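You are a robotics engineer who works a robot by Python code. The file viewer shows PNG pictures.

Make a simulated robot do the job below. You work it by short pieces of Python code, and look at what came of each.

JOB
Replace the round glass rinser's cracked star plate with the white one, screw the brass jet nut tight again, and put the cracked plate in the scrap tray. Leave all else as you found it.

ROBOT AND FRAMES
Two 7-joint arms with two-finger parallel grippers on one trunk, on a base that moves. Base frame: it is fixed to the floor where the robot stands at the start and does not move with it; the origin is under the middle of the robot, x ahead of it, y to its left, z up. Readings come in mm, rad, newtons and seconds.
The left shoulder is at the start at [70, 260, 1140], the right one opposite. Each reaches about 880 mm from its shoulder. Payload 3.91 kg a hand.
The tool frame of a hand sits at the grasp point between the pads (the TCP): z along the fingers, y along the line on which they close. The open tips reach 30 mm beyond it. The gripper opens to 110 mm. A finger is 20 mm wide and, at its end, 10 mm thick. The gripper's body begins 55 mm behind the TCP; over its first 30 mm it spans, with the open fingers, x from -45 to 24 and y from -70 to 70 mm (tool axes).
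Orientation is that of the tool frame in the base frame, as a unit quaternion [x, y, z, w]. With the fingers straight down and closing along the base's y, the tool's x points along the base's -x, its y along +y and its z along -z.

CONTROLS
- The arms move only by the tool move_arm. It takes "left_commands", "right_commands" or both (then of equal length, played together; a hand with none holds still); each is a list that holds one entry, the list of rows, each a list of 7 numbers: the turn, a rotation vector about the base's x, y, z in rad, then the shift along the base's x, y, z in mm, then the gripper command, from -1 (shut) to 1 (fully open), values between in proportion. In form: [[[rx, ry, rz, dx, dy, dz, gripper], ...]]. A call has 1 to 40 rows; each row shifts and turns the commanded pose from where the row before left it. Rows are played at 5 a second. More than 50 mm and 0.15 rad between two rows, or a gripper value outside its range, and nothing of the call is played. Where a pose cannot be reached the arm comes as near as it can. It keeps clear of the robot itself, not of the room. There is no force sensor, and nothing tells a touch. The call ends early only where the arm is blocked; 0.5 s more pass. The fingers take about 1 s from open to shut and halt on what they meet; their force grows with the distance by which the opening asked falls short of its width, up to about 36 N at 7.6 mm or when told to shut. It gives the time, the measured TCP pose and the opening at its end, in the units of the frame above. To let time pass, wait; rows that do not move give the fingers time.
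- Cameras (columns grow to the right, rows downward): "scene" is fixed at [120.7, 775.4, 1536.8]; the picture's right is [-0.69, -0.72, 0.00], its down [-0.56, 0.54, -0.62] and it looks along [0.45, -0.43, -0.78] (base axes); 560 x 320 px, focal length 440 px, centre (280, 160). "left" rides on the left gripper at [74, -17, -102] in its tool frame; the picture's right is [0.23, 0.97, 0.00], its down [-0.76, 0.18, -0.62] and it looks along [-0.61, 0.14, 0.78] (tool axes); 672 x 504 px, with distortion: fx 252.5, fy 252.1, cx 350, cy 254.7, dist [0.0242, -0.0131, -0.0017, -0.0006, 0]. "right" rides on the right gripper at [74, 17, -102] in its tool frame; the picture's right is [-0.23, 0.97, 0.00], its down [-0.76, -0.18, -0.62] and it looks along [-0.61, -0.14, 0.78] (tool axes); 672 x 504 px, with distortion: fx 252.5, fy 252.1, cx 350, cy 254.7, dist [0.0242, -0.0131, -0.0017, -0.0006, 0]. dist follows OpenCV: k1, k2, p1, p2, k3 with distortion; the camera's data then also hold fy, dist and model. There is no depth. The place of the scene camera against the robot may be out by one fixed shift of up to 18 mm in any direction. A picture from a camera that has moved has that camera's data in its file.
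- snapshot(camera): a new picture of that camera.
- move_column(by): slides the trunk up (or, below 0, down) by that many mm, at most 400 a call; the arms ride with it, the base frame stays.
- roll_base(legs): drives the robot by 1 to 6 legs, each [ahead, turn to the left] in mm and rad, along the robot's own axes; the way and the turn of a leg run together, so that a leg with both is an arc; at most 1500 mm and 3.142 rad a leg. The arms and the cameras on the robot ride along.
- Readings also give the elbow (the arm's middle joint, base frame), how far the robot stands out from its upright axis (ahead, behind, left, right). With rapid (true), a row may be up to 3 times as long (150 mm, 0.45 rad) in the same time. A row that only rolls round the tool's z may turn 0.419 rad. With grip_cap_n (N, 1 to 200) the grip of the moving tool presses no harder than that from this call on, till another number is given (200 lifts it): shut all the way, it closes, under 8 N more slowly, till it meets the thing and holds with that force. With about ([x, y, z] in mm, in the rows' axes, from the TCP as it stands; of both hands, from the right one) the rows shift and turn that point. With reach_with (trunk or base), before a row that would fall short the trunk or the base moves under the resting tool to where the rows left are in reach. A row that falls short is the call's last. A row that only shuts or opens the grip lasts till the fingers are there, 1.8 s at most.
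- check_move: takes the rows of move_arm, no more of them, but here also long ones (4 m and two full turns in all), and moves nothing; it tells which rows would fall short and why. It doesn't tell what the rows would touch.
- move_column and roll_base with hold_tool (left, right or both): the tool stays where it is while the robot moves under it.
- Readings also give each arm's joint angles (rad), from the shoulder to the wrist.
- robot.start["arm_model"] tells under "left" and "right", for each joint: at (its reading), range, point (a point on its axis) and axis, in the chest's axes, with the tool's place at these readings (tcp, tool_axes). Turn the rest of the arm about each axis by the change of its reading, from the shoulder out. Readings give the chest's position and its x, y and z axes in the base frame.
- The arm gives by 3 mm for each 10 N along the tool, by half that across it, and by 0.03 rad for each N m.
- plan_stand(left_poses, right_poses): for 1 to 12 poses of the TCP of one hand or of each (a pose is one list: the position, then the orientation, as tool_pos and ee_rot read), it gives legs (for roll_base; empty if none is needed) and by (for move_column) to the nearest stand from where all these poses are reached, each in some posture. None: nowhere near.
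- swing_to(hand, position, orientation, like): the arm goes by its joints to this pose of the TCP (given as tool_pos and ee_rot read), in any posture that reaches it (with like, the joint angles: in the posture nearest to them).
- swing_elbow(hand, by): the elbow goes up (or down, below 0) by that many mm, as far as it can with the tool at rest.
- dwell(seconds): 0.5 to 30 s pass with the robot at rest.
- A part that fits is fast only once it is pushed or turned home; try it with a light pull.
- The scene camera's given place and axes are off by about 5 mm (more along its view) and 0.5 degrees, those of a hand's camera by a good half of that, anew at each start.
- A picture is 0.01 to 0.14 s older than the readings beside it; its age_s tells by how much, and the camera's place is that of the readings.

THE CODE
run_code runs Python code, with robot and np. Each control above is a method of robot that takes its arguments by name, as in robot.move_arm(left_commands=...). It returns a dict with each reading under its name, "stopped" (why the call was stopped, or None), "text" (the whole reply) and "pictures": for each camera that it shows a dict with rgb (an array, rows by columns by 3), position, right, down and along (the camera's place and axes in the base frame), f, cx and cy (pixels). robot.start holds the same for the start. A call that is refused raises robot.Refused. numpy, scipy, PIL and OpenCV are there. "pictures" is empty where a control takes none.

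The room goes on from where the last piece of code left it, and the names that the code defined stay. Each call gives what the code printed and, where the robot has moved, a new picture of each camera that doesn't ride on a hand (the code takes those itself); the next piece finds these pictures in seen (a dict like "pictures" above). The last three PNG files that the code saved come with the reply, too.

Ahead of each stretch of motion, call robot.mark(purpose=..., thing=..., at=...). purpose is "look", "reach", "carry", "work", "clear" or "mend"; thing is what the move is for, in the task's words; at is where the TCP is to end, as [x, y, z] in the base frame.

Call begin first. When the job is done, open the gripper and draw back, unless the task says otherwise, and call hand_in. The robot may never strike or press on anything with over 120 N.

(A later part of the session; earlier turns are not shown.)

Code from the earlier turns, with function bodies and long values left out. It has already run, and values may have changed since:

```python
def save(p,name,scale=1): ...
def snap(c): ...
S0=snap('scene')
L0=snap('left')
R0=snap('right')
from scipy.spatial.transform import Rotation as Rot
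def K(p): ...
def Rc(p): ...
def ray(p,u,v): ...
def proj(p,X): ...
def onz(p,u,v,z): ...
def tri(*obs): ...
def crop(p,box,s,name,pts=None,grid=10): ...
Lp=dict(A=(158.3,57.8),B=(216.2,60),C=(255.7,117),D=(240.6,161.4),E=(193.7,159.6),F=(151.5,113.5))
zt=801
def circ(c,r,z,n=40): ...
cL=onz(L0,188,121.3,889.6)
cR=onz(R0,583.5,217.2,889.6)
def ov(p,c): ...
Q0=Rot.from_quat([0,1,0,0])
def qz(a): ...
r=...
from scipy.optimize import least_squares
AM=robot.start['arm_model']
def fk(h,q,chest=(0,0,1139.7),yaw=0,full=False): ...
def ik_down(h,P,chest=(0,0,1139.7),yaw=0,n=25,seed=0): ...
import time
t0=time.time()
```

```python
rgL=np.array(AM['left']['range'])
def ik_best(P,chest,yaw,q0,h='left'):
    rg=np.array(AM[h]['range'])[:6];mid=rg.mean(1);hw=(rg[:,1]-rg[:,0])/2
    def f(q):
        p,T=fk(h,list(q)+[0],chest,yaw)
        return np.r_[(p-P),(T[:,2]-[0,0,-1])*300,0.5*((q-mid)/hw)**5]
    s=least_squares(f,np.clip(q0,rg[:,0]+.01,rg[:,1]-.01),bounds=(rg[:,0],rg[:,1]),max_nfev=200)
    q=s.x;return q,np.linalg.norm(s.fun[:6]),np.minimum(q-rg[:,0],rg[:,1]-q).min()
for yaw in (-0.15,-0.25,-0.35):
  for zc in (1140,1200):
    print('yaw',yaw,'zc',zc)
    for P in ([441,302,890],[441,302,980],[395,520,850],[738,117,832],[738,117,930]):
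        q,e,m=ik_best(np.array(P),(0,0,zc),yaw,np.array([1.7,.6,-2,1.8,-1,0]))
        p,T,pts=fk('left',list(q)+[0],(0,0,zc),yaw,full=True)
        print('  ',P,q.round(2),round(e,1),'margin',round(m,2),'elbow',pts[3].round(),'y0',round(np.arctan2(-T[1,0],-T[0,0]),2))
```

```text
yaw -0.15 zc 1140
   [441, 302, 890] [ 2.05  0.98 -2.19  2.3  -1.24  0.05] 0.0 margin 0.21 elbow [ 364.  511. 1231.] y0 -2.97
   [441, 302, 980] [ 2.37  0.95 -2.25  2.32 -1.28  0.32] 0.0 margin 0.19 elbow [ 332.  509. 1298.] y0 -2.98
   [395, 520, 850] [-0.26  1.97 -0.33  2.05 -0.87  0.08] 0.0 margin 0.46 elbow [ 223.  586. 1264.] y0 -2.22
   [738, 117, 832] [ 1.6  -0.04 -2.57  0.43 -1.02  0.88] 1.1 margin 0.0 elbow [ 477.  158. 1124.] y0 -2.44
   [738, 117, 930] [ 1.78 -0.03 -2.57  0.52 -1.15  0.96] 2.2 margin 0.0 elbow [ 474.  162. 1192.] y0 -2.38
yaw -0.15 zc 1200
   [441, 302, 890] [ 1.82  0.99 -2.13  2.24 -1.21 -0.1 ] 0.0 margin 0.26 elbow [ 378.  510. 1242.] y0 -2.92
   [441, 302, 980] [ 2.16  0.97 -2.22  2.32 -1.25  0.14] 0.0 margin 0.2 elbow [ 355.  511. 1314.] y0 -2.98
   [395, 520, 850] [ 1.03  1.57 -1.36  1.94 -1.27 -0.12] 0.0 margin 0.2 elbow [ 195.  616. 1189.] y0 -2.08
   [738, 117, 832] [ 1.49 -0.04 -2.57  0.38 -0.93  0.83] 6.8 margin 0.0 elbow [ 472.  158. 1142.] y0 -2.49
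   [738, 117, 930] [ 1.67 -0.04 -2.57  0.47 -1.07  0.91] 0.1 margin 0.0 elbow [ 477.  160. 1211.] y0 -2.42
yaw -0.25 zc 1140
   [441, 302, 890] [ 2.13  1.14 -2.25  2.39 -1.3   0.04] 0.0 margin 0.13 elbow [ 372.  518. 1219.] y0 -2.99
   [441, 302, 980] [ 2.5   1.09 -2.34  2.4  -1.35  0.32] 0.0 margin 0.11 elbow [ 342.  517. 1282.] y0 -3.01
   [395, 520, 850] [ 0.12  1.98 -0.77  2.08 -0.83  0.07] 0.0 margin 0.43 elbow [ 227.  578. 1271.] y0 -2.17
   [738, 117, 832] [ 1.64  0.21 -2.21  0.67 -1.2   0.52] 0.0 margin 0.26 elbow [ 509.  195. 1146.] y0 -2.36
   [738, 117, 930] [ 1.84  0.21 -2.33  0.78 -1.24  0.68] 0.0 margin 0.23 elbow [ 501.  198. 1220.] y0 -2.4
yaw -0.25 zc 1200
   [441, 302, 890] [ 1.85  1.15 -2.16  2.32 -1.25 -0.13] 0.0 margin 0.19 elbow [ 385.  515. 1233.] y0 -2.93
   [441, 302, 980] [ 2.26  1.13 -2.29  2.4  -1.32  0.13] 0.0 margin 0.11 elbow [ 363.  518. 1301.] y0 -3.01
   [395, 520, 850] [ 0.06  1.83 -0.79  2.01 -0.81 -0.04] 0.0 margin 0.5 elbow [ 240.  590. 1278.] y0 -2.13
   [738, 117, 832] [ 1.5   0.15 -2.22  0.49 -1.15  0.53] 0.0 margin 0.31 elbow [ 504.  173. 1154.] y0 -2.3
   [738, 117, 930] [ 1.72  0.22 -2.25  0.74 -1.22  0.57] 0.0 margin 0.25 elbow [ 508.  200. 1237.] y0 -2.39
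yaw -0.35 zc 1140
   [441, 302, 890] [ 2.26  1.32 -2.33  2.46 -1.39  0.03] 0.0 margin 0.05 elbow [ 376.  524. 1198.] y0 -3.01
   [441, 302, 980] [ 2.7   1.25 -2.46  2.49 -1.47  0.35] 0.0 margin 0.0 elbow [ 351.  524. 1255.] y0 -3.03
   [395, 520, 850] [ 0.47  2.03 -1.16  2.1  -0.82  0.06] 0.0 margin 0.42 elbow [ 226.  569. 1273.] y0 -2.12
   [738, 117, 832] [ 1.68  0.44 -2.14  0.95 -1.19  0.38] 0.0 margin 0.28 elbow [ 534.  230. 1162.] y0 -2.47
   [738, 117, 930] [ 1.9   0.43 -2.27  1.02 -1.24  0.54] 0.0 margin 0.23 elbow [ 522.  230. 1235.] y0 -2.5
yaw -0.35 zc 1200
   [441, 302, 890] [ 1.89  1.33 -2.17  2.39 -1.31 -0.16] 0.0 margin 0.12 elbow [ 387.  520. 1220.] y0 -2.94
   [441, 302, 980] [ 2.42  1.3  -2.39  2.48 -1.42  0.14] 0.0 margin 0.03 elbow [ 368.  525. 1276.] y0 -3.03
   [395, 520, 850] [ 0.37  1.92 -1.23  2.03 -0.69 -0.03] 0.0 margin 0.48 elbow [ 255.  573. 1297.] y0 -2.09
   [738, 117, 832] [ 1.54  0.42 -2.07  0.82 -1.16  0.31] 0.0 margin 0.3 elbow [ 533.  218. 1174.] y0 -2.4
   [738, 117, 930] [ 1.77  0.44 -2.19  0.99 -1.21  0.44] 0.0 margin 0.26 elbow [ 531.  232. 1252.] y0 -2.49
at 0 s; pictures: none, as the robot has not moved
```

```python
qs=np.array(robot.start['left_joint angles'])
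for yaw,P in [(-0.24,[441,302,985])]:
    q,e,m=ik_best(np.array(P),(0,0,1140),yaw,np.array([2.2,1,-2.2,2.3,-1.2,0]))
    for j7 in (0.3,):
        qe=np.r_[q,j7];print(qe.round(2),m)
        for s in np.linspace(0,1,9):
            p,T,pts=fk('left',qs+(qe-qs)*s,(0,0,1140),yaw,full=True)
            print(round(s,2),p.round(),T[:,2].round(2),'cam',(p+T@[74,-17,-102]).round(),'elb',pts[3].round())
# card top corners from scene+geometry
o,r=ray(S0,58,115)
for z in (1000,1030,1060,1090): print(z,onz(S0,58,115,z).round())
print(onz(S0,97,197,zt).round())
```

```text
[ 2.5   1.08 -2.33  2.39 -1.34  0.34  0.3 ] 0.11966004603340918
0.0 [ 515.  367. 1098.] [ 0. -0. -1.] cam [ 439.  368. 1200.] elb [ 292.  477. 1384.]
0.12 [ 471.  439. 1081.] [ 0.05 -0.1  -0.99] cam [ 390.  455. 1179.] elb [ 221.  538. 1350.]
0.25 [ 436.  459. 1033.] [ 0.06 -0.24 -0.97] cam [ 356.  500. 1123.] elb [ 180.  582. 1288.]
0.38 [422. 431. 980.] [ 0.03 -0.38 -0.92] cam [ 353.  504. 1058.] elb [ 178.  604. 1218.]
0.5 [423. 376. 945.] [-0.03 -0.47 -0.88] cam [ 377.  476. 1009.] elb [ 210.  606. 1164.]
0.62 [428. 318. 933.] [-0.1  -0.48 -0.87] cam [417. 432. 988.] elb [ 261.  592. 1143.]
0.75 [431. 280. 937.] [-0.14 -0.39 -0.91] cam [458. 387. 999.] elb [ 312.  568. 1161.]
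0.88 [435. 273. 954.] [-0.1  -0.22 -0.97] cam [ 487.  356. 1035.] elb [ 343.  541. 1214.]
1.0 [441. 302. 985.] [-0. -0. -1.] cam [ 501.  349. 1087.] elb [ 339.  516. 1287.]
1000 [ 758.  684. 1000.]
1030 [ 722.  689. 1030.]
1060 [ 687.  694. 1060.]
1090 [ 651.  699. 1090.]
[726. 700. 801.]
at 0 s; pictures: none, as the robot has not moved
```

```python
def show(r,h='left'):
    print('stopped',r['stopped'],'| t',r['clock'],'pos',r[h+'_tool_pos'],'q',r[h+'_ee_rot'],'w',r[h+'_gripper_width'],'\n  j',r[h+'_joint angles'],'chest',r['chest position'],'base',r['robot x, y, heading'])
def snapf(c):
    r=robot.snapshot(camera=c);p=dict(r['pictures'][c])
    for k in ('left_tool_pos','left_ee_rot','left_gripper_width','right_tool_pos','right_ee_rot','left_joint angles'):
        p[k]=r.get(k)
    return p
L0b=snapf('left');print({k:v for k,v in L0b.items() if k!='rgb'})
R0b=snapf('right')
robot.mark(purpose='reach',thing='brass jet nut',at=[441,302,893])
r=robot.roll_base(legs=[[0,-0.24]]);show(r)
L1=snapf('left');R1=snapf('right');S1=snapf('scene')
save(L1,'a.png',2);save(R1,'b.png',2);save(S1,'c.png',3)
```

```text
{'position': array([ 340.5,  462.8, 1199.8]), 'right': array([-0.2276,  0.9738, -0.002 ]), 'down': array([0.7609, 0.1792, 0.6236]), 'along': array([ 0.6077,  0.1403, -0.7817]), 'f': 252.5, 'cx': 350.0, 'cy': 254.7, 'fy': 252.1, 'dist': array([ 0.0242, -0.0131, -0.0017, -0.0006,  0.    ]), 'model': 'radial', 'age_s': 0.044, 'left_tool_pos': None, 'left_ee_rot': None, 'left_gripper_width': None, 'right_tool_pos': None, 'right_ee_rot': None, 'left_joint angles': None}
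stopped None | t 1.6 pos [516.0, 366.8, 1098.1] q [0.12, 0.993, 0.0, 0.001] w 109.9 
  j [-0.279, 2.307, 0.356, 1.916, -1.279, 0.648, 2.255] chest [0.9, -1.4, 1138.9] base [-1.0, -0.4, -0.236]
at 2 s; pictures: scene, a.png, b.png, c.png
```

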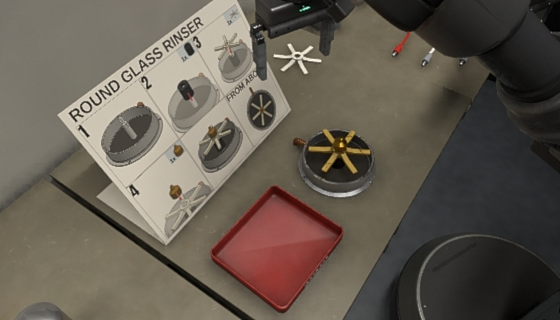

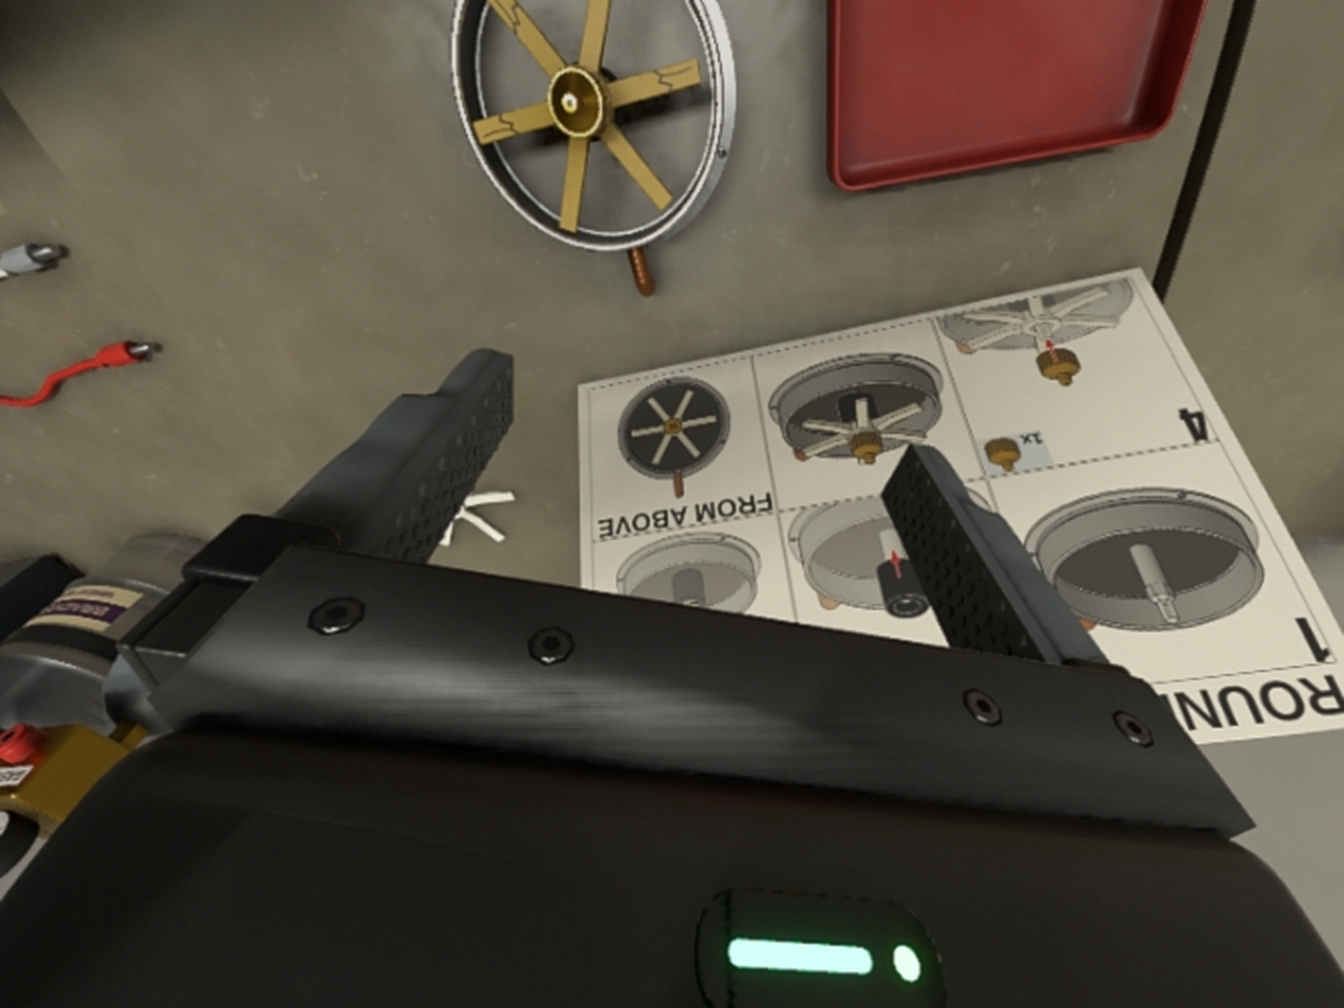

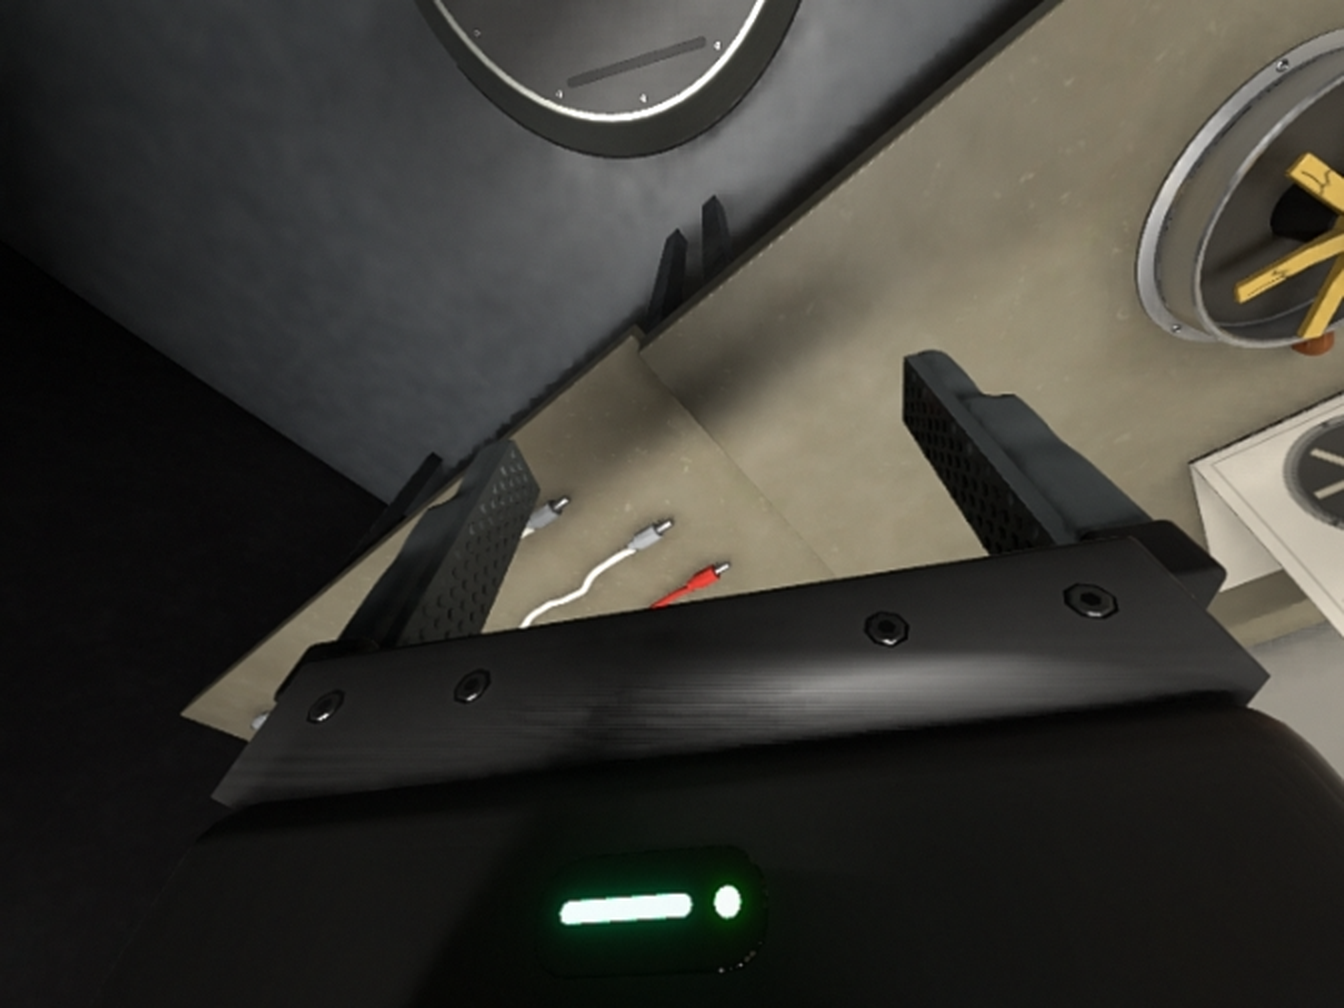

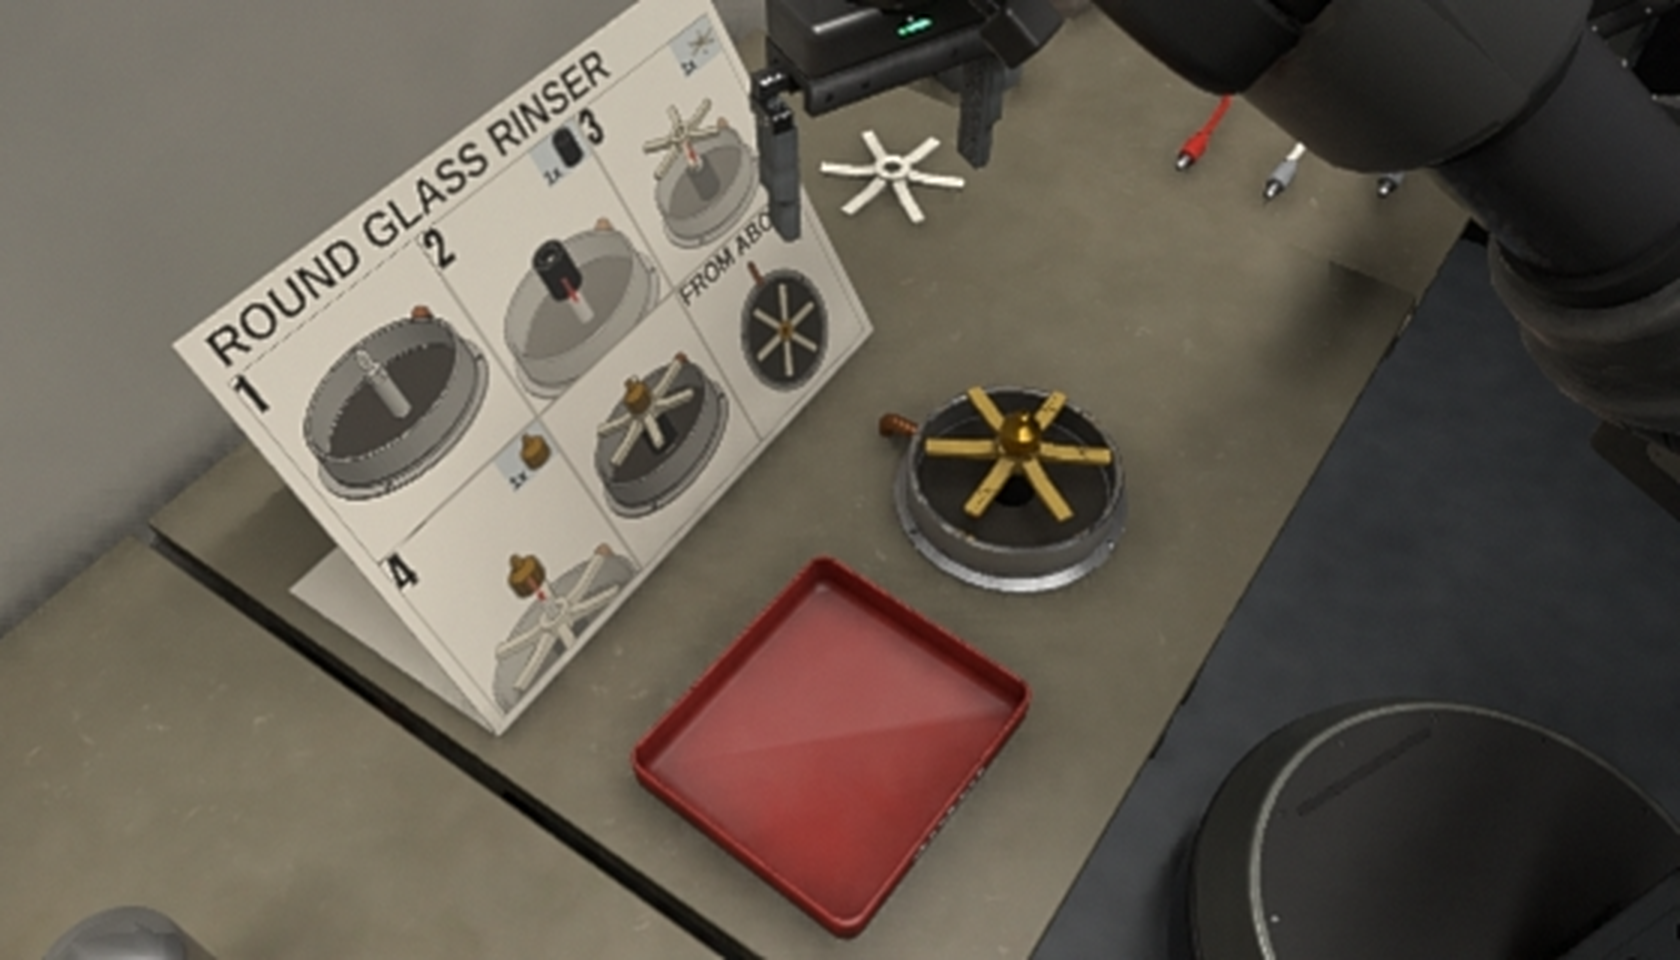

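```python
crop(L1,(505,230,645,325),9,'a.png');crop(S1,(268,35,328,80),18,'b.png',grid=5);crop(L1,(215,0,380,155),7,'c.png')
print({k:v for k,v in L1.items() if k!='rgb'})
print(robot.snapshot(camera='left')['text'])
```

```text
{'position': array([ 440.8,  367.5, 1201.8]), 'right': array([0.0115, 0.9999, 0.0012]), 'down': array([ 0.7813, -0.0097,  0.6241]), 'along': array([ 0.624 , -0.0062, -0.7814]), 'f': 252.5, 'cx': 350.0, 'cy': 254.7, 'fy': 252.1, 'dist': array([ 0.0242, -0.0131, -0.0017, -0.0006,  0.    ]), 'model': 'radial', 'age_s': 0.045, 'left_tool_pos': None, 'left_ee_rot': None, 'left_gripper_width': None, 'right_tool_pos': None, 'right_ee_rot': None, 'left_joint angles': None}
taken
at 2 s; pictures: a.png, b.png, c.png
```

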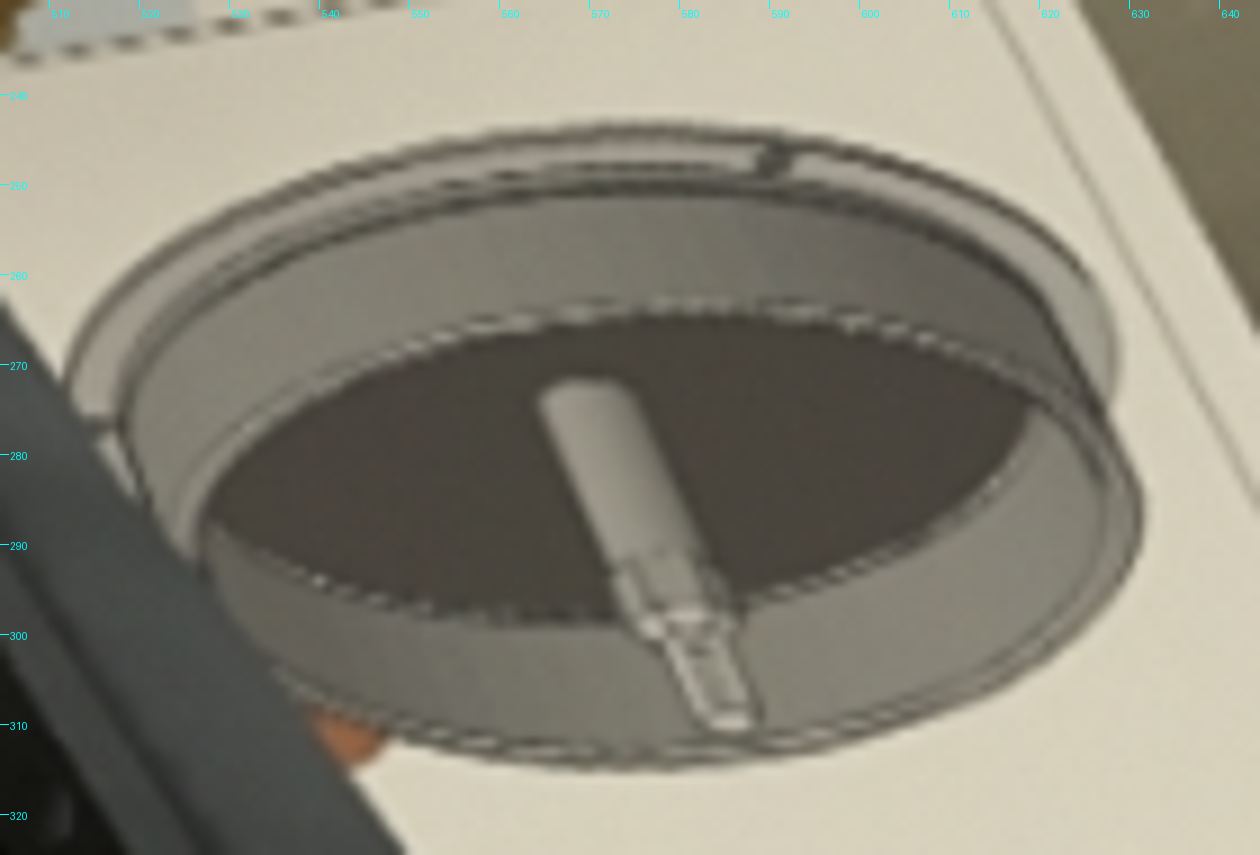

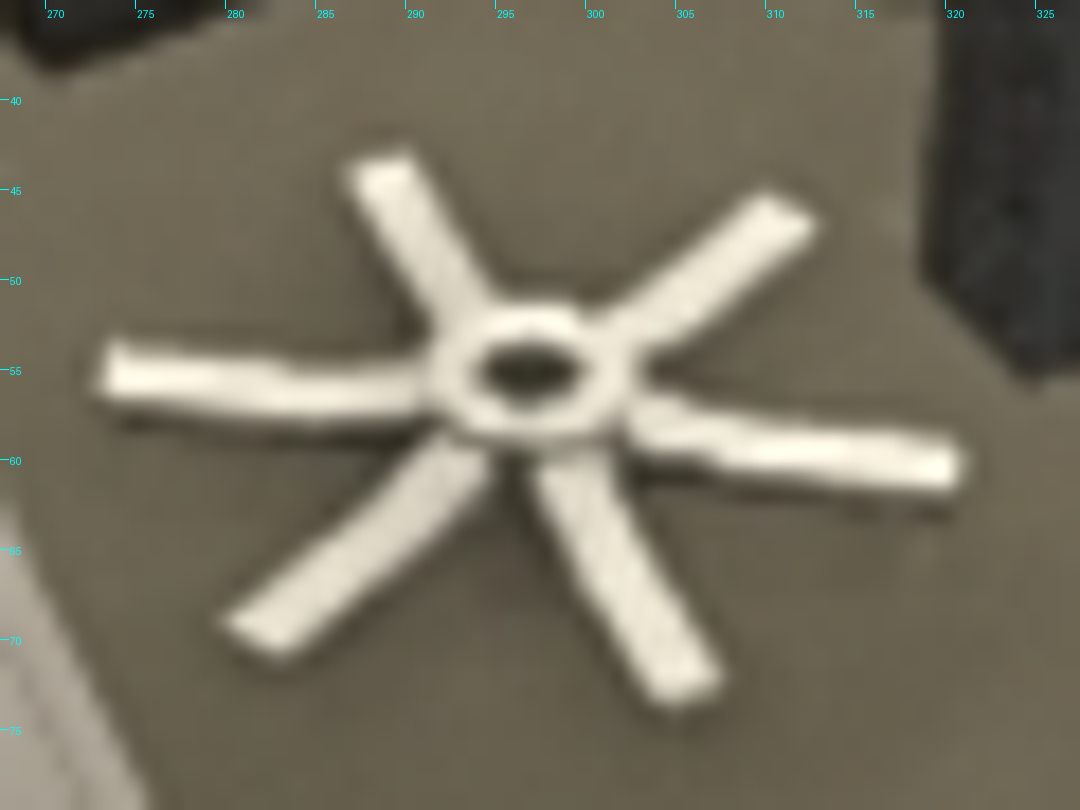

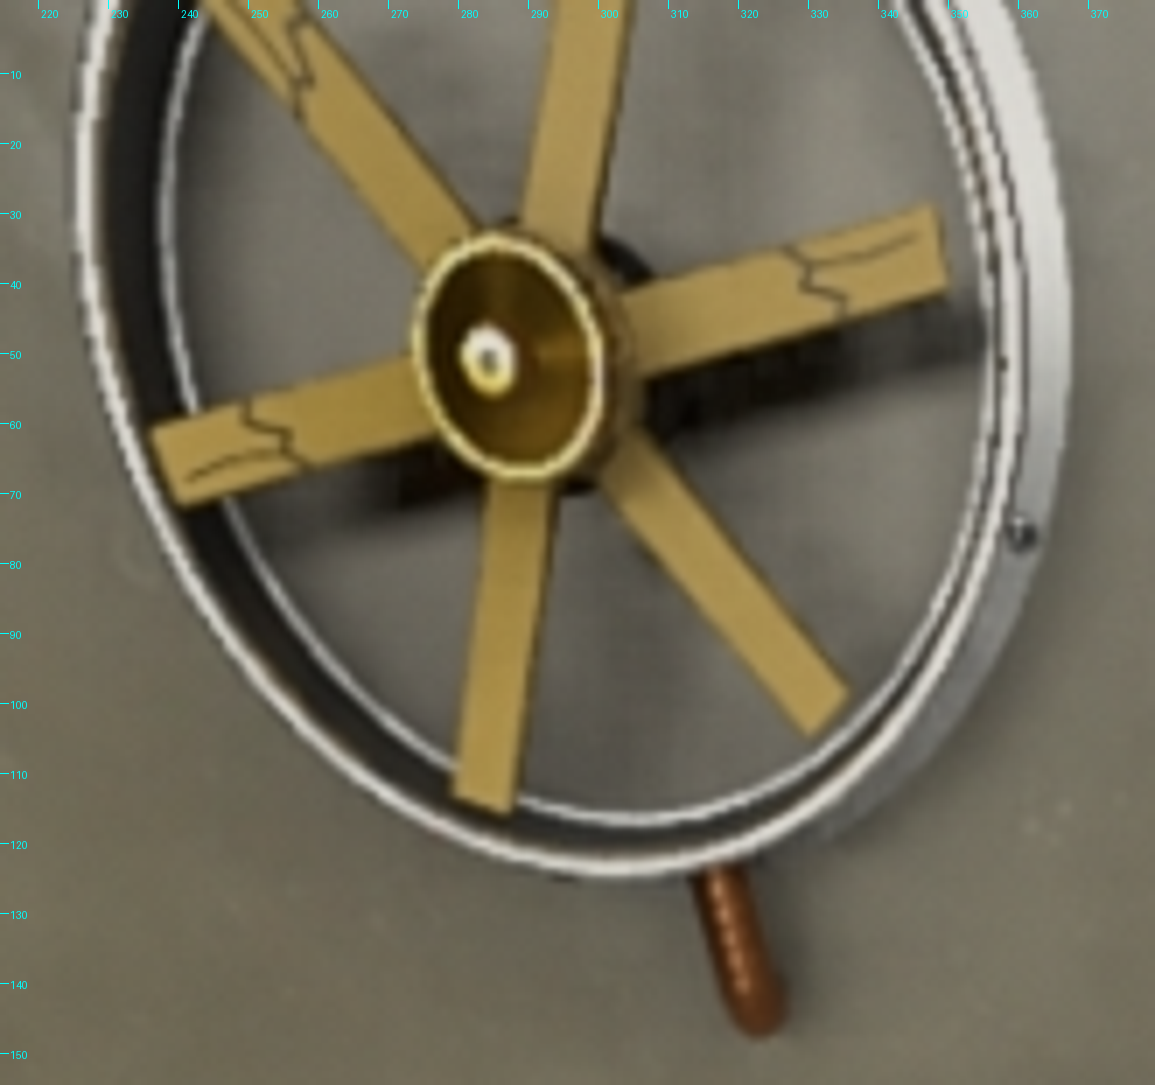

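```python
P=[446,302,1020]
q,e,m=ik_best(np.array(P),(0,0,1139),-0.24,np.array([2.2,1,-2.2,2.3,-1.2,0]));print(q.round(2),e,m)
p,T=fk('left',list(q)+[0.2],(0,0,1139),-0.24);yw=np.arctan2(-T[1,0],-T[0,0]);print(yw)
qe=np.r_[q,0.2]
for s in np.linspace(0,1,6):
    p,T,pts=fk('left',qs+(qe-qs)*s,(0,0,1140),-0.24,full=True);print(p.round(),T[:,2].round(2))
robot.mark(purpose='reach',thing='brass jet nut',at=[441,302,893])
r=robot.swing_to(hand='left',position=P,orientation=qz(yw),like=qe.tolist());show(r)
def take(r,c='left'):
    p=snapf(c)
    for k in ('left_tool_pos','left_ee_rot','left_gripper_width','left_joint angles','chest position','chest axes'): p[k]=r[k]
    return p
L2=take(r);save(L2,'a.png',2)
```

```text
[ 2.61  1.04 -2.35  2.35 -1.36  0.45] 0.002103586015966991 0.10183460285590828
-2.7713120510522398
[ 515.  367. 1098.] [ 0. -0. -1.]
[ 447.  455. 1058.] [ 0.06 -0.21 -0.98]
[425. 415. 981.] [ 0.03 -0.45 -0.89]
[434. 319. 952.] [-0.1  -0.52 -0.85]
[440. 267. 970.] [-0.15 -0.35 -0.93]
[ 446.  302. 1021.] [-0. -0. -1.]
stopped None | t 7.8 pos [447.5, 302.3, 1019.4] q [0.983, 0.182, -0.001, 0.0] w 109.9 
  j [2.641, 1.025, -2.405, 2.351, -1.33, 0.443, 0.195] chest [0.8, -1.0, 1138.8] base [-1.0, -0.4, -0.236]
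at 8 s; pictures: scene, a.png
```

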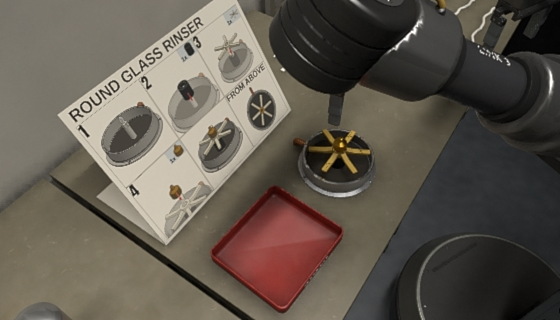

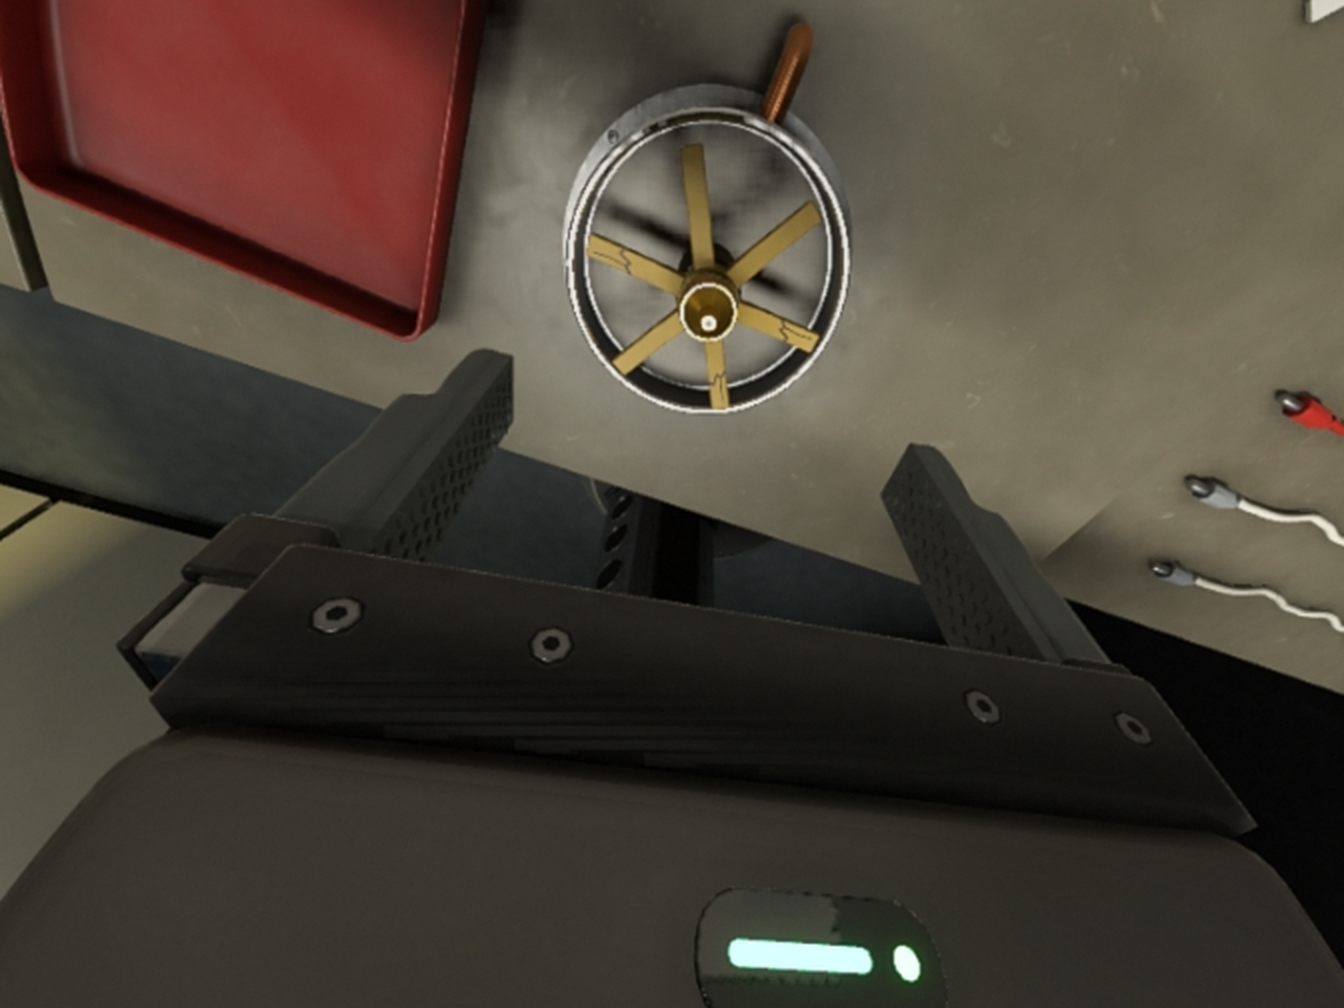

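```python
crop(L2,(275,55,435,215),7,'a.png');crop(L2,(205,165,275,245),13,'b.png',grid=5);crop(L2,(430,210,510,290),13,'c.png',grid=5)
print({k:v for k,v in L2.items() if k!='rgb'})
```

```text
{'position': array([ 509.3,  345.2, 1122.9]), 'right': array([ 5.618e-01, -8.273e-01, -8.000e-04]), 'down': array([-0.6458, -0.4392,  0.6245]), 'along': array([-0.517 , -0.3503, -0.781 ]), 'f': 252.5, 'cx': 350.0, 'cy': 254.7, 'fy': 252.1, 'dist': array([ 0.0242, -0.0131, -0.0017, -0.0006,  0.    ]), 'model': 'radial', 'age_s': 0.055, 'left_tool_pos': [447.5, 302.3, 1019.4], 'left_ee_rot': [0.983, 0.182, -0.001, 0.0], 'left_gripper_width': 109.9, 'right_tool_pos': None, 'right_ee_rot': None, 'left_joint angles': [2.641, 1.025, -2.405, 2.351, -1.33, 0.443, 0.195], 'chest position': [0.8, -1.0, 1138.8], 'chest axes': [[0.9711, -0.2388, -0.0002], [0.2388, 0.9711, -0.0001], [0.0002, 0.0001, 1.0]]}
at 8 s; pictures: a.png, b.png, c.png
```

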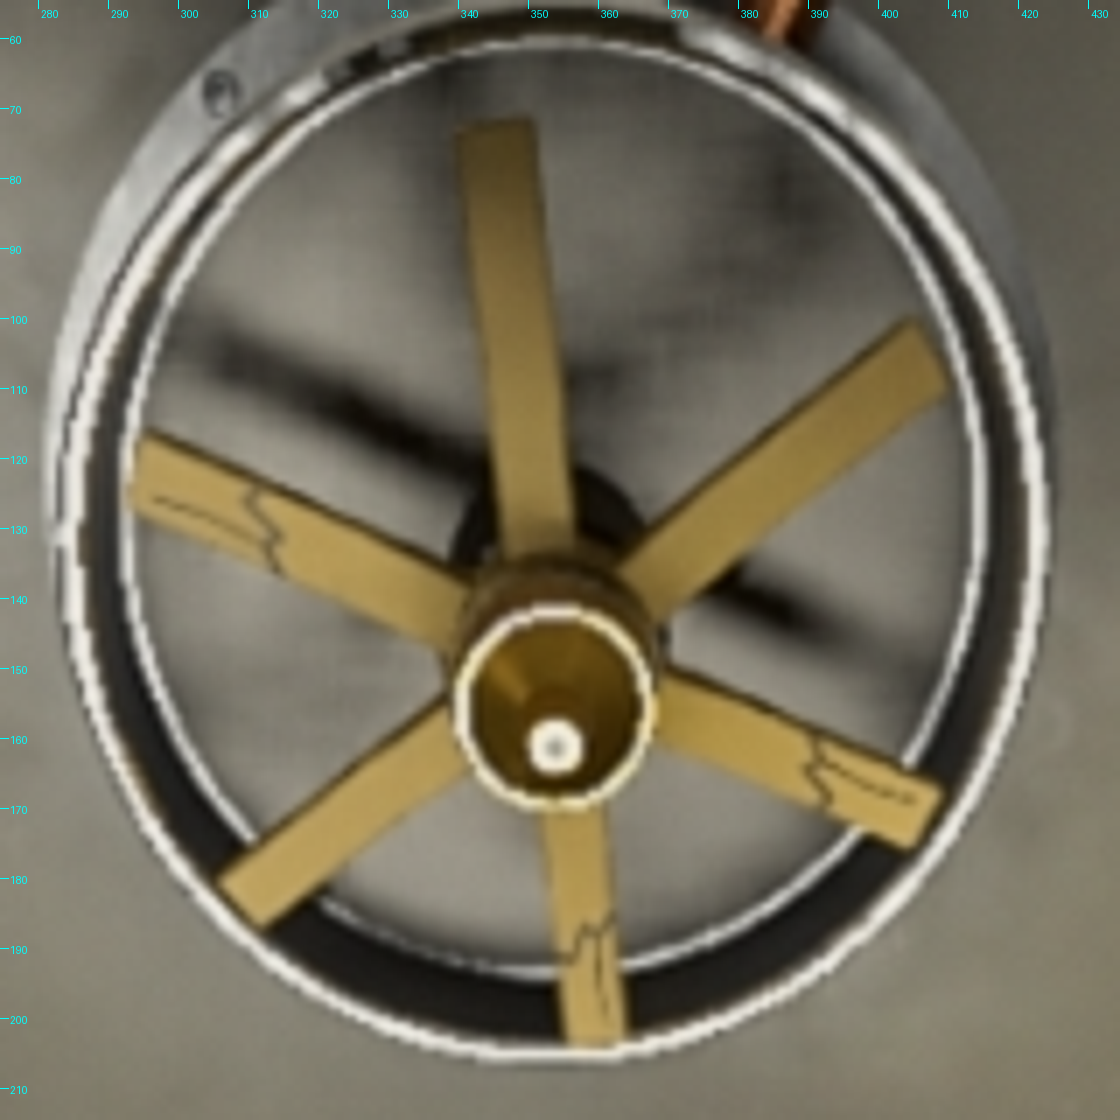

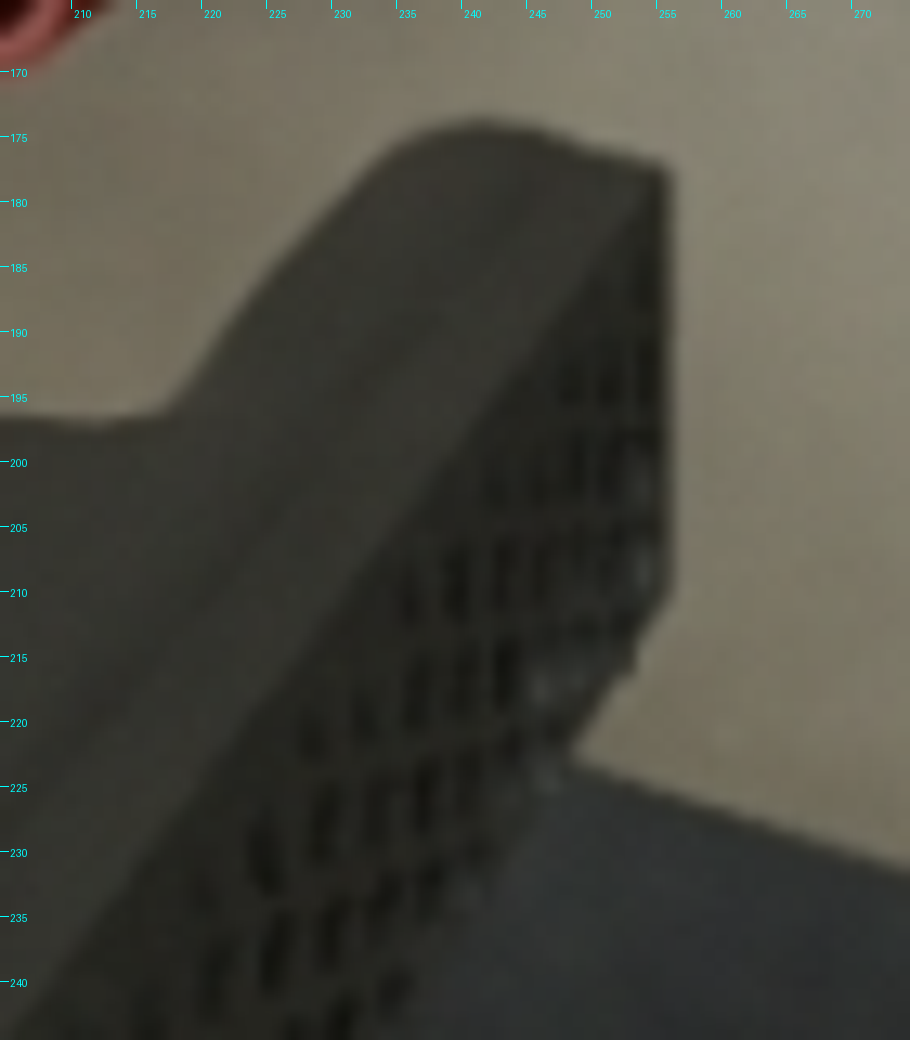

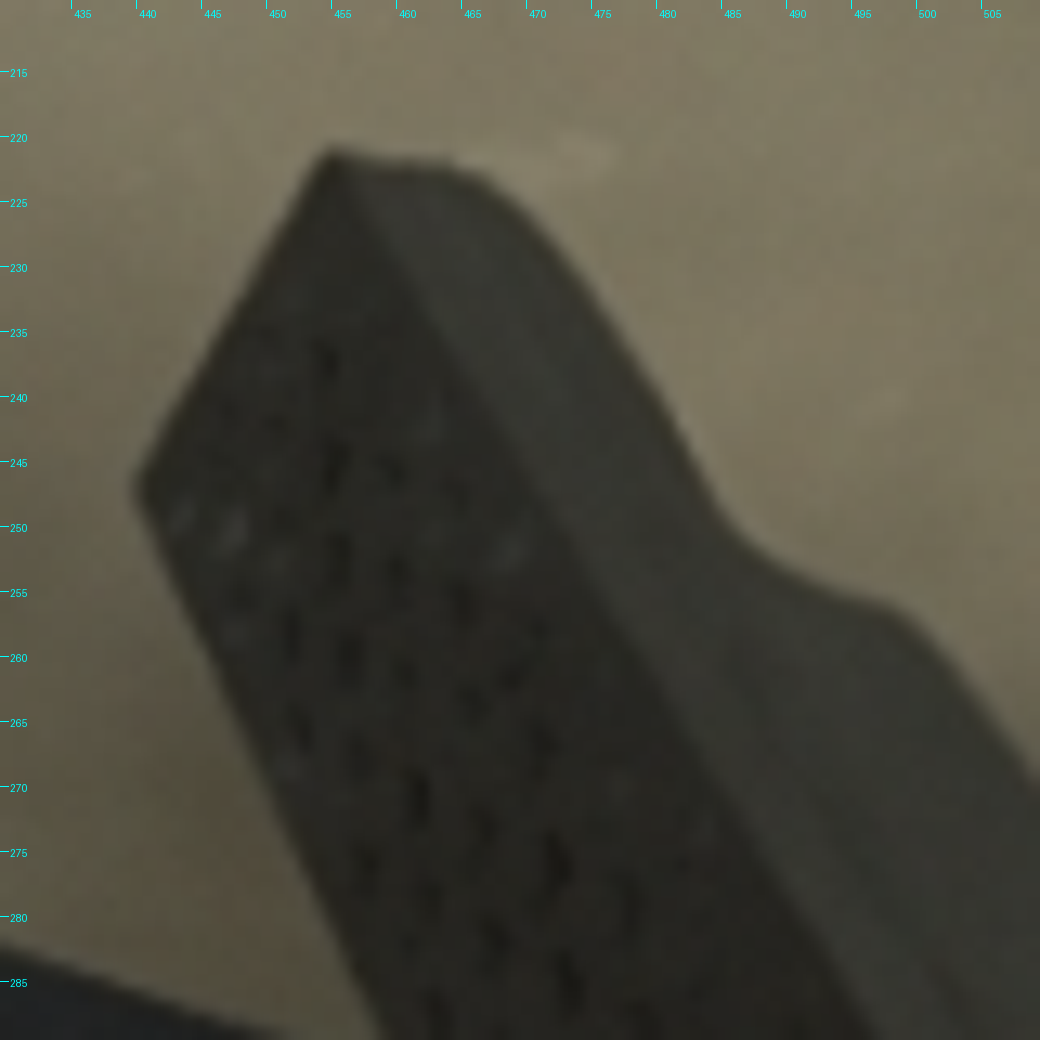

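```python
L0['left_tool_pos']=robot.start['left_tool_pos'];L0['left_ee_rot']=robot.start['left_ee_rot']
L1['left_tool_pos']=[516.0,366.8,1098.1];L1['left_ee_rot']=[0.12,0.993,0.0,0.001]
for p in (L0,L1,L2):
    T=Rot.from_quat(p['left_ee_rot']).as_matrix()
    print((T.T@(p['position']-np.array(p['left_tool_pos']))).round(2),(Rc(p)@T).round(4).tolist())
Rs=Rot.from_matrix([Rc(p)@Rot.from_quat(p['left_ee_rot']).as_matrix() for p in (L0,L1,L2)]).mean().as_matrix()
cpos=np.mean([Rot.from_quat(p['left_ee_rot']).as_matrix().T@(p['position']-np.array(p['left_tool_pos'])) for p in (L0,L1,L2)],0)
CT=dict(L2);CT.update(position=cpos,right=Rs[0],down=Rs[1],along=Rs[2])
FC=np.array([[10,-55,30],[-10,-55,30],[10,55,30],[-10,55,30]],float);FP=np.array([(256,177.2),(256.3,210.3),(454.7,220.7),(439.7,247.3)])
print(proj(CT,FC).round(1))
for uv in FP: print(onz(CT,*uv,30).round(1))
L1p=dict(T=(284.3,50.7),C=(349,34.8),D=(333,101.6),E=(283.3,114.3),F=(238.2,66.2),S2=(360.3,75.7))
L2p=dict(T=(353.7,161.2),D=(345,72.2),E=(407.8,105.5),F=(406.6,172.2),A=(360,204),B=(308.5,183.7),C=(293.5,121.7),S2=(306,68))
Lp['T']=(188,121.3);Lp['S2']=(275,142)
for k in 'T A B C D E F S2'.split():
    o=[(p,*d[k]) for p,d in ((L0,Lp),(L1,L1p),(L2,L2p)) if k in d];print(k,tri(*o))
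```

```text
[  73.5   -16.   -101.57] [[0.2276, 0.9738, 0.0001], [-0.7609, 0.178, -0.624], [-0.6077, 0.1419, 0.7814]]
[  73.    -17.21 -103.85] [[0.227, 0.9739, -0.0014], [-0.7624, 0.1768, -0.6225], [-0.606, 0.1424, 0.7826]]
[  72.86  -17.97 -103.64] [[0.2284, 0.9736, -0.0], [-0.7615, 0.1786, -0.6231], [-0.6066, 0.1423, 0.7821]]
[[254.6 177.6]
 [254.8 209.9]
 [442.5 218.1]
 [428.6 244.3]]
[ 10.4 -54.3  30. ]
[-10.1 -54.1  30. ]
[10. 63. 30.]
[-10.7  63.1  30. ]
T (array([442.6, 299.6, 880.1]), [1.4, 4.3, 3.1])
A (array([395.6, 253.9, 839.2]), [1.0, 1.0])
B (array([382.9, 318.2, 840.3]), [0.1, 0.1])
C (array([430. , 363.3, 841.7]), [1.8, 4.4, 2.9])
D (array([491.6, 342.7, 841.1]), [1.9, 4.9, 3.4])
E (array([504.4, 279.2, 841. ]), [1.3, 4.8, 3.6])
F (array([455.9, 237.3, 842.8]), [0.9, 4.8, 3.9])
S2 (array([469.3, 377.6, 793.6]), [1.7, 4.7, 3.2])
at 8 s; pictures: none, as the robot has not moved
```

```python
crop(R1,(225,205,295,275),13,'a.png',grid=5);crop(R1,(435,165,505,235),13,'b.png',grid=5);crop(R1,(560,10,672,185),6,'c.png')
```

```text
at 8 s; pictures: a.png, b.png, c.png
```

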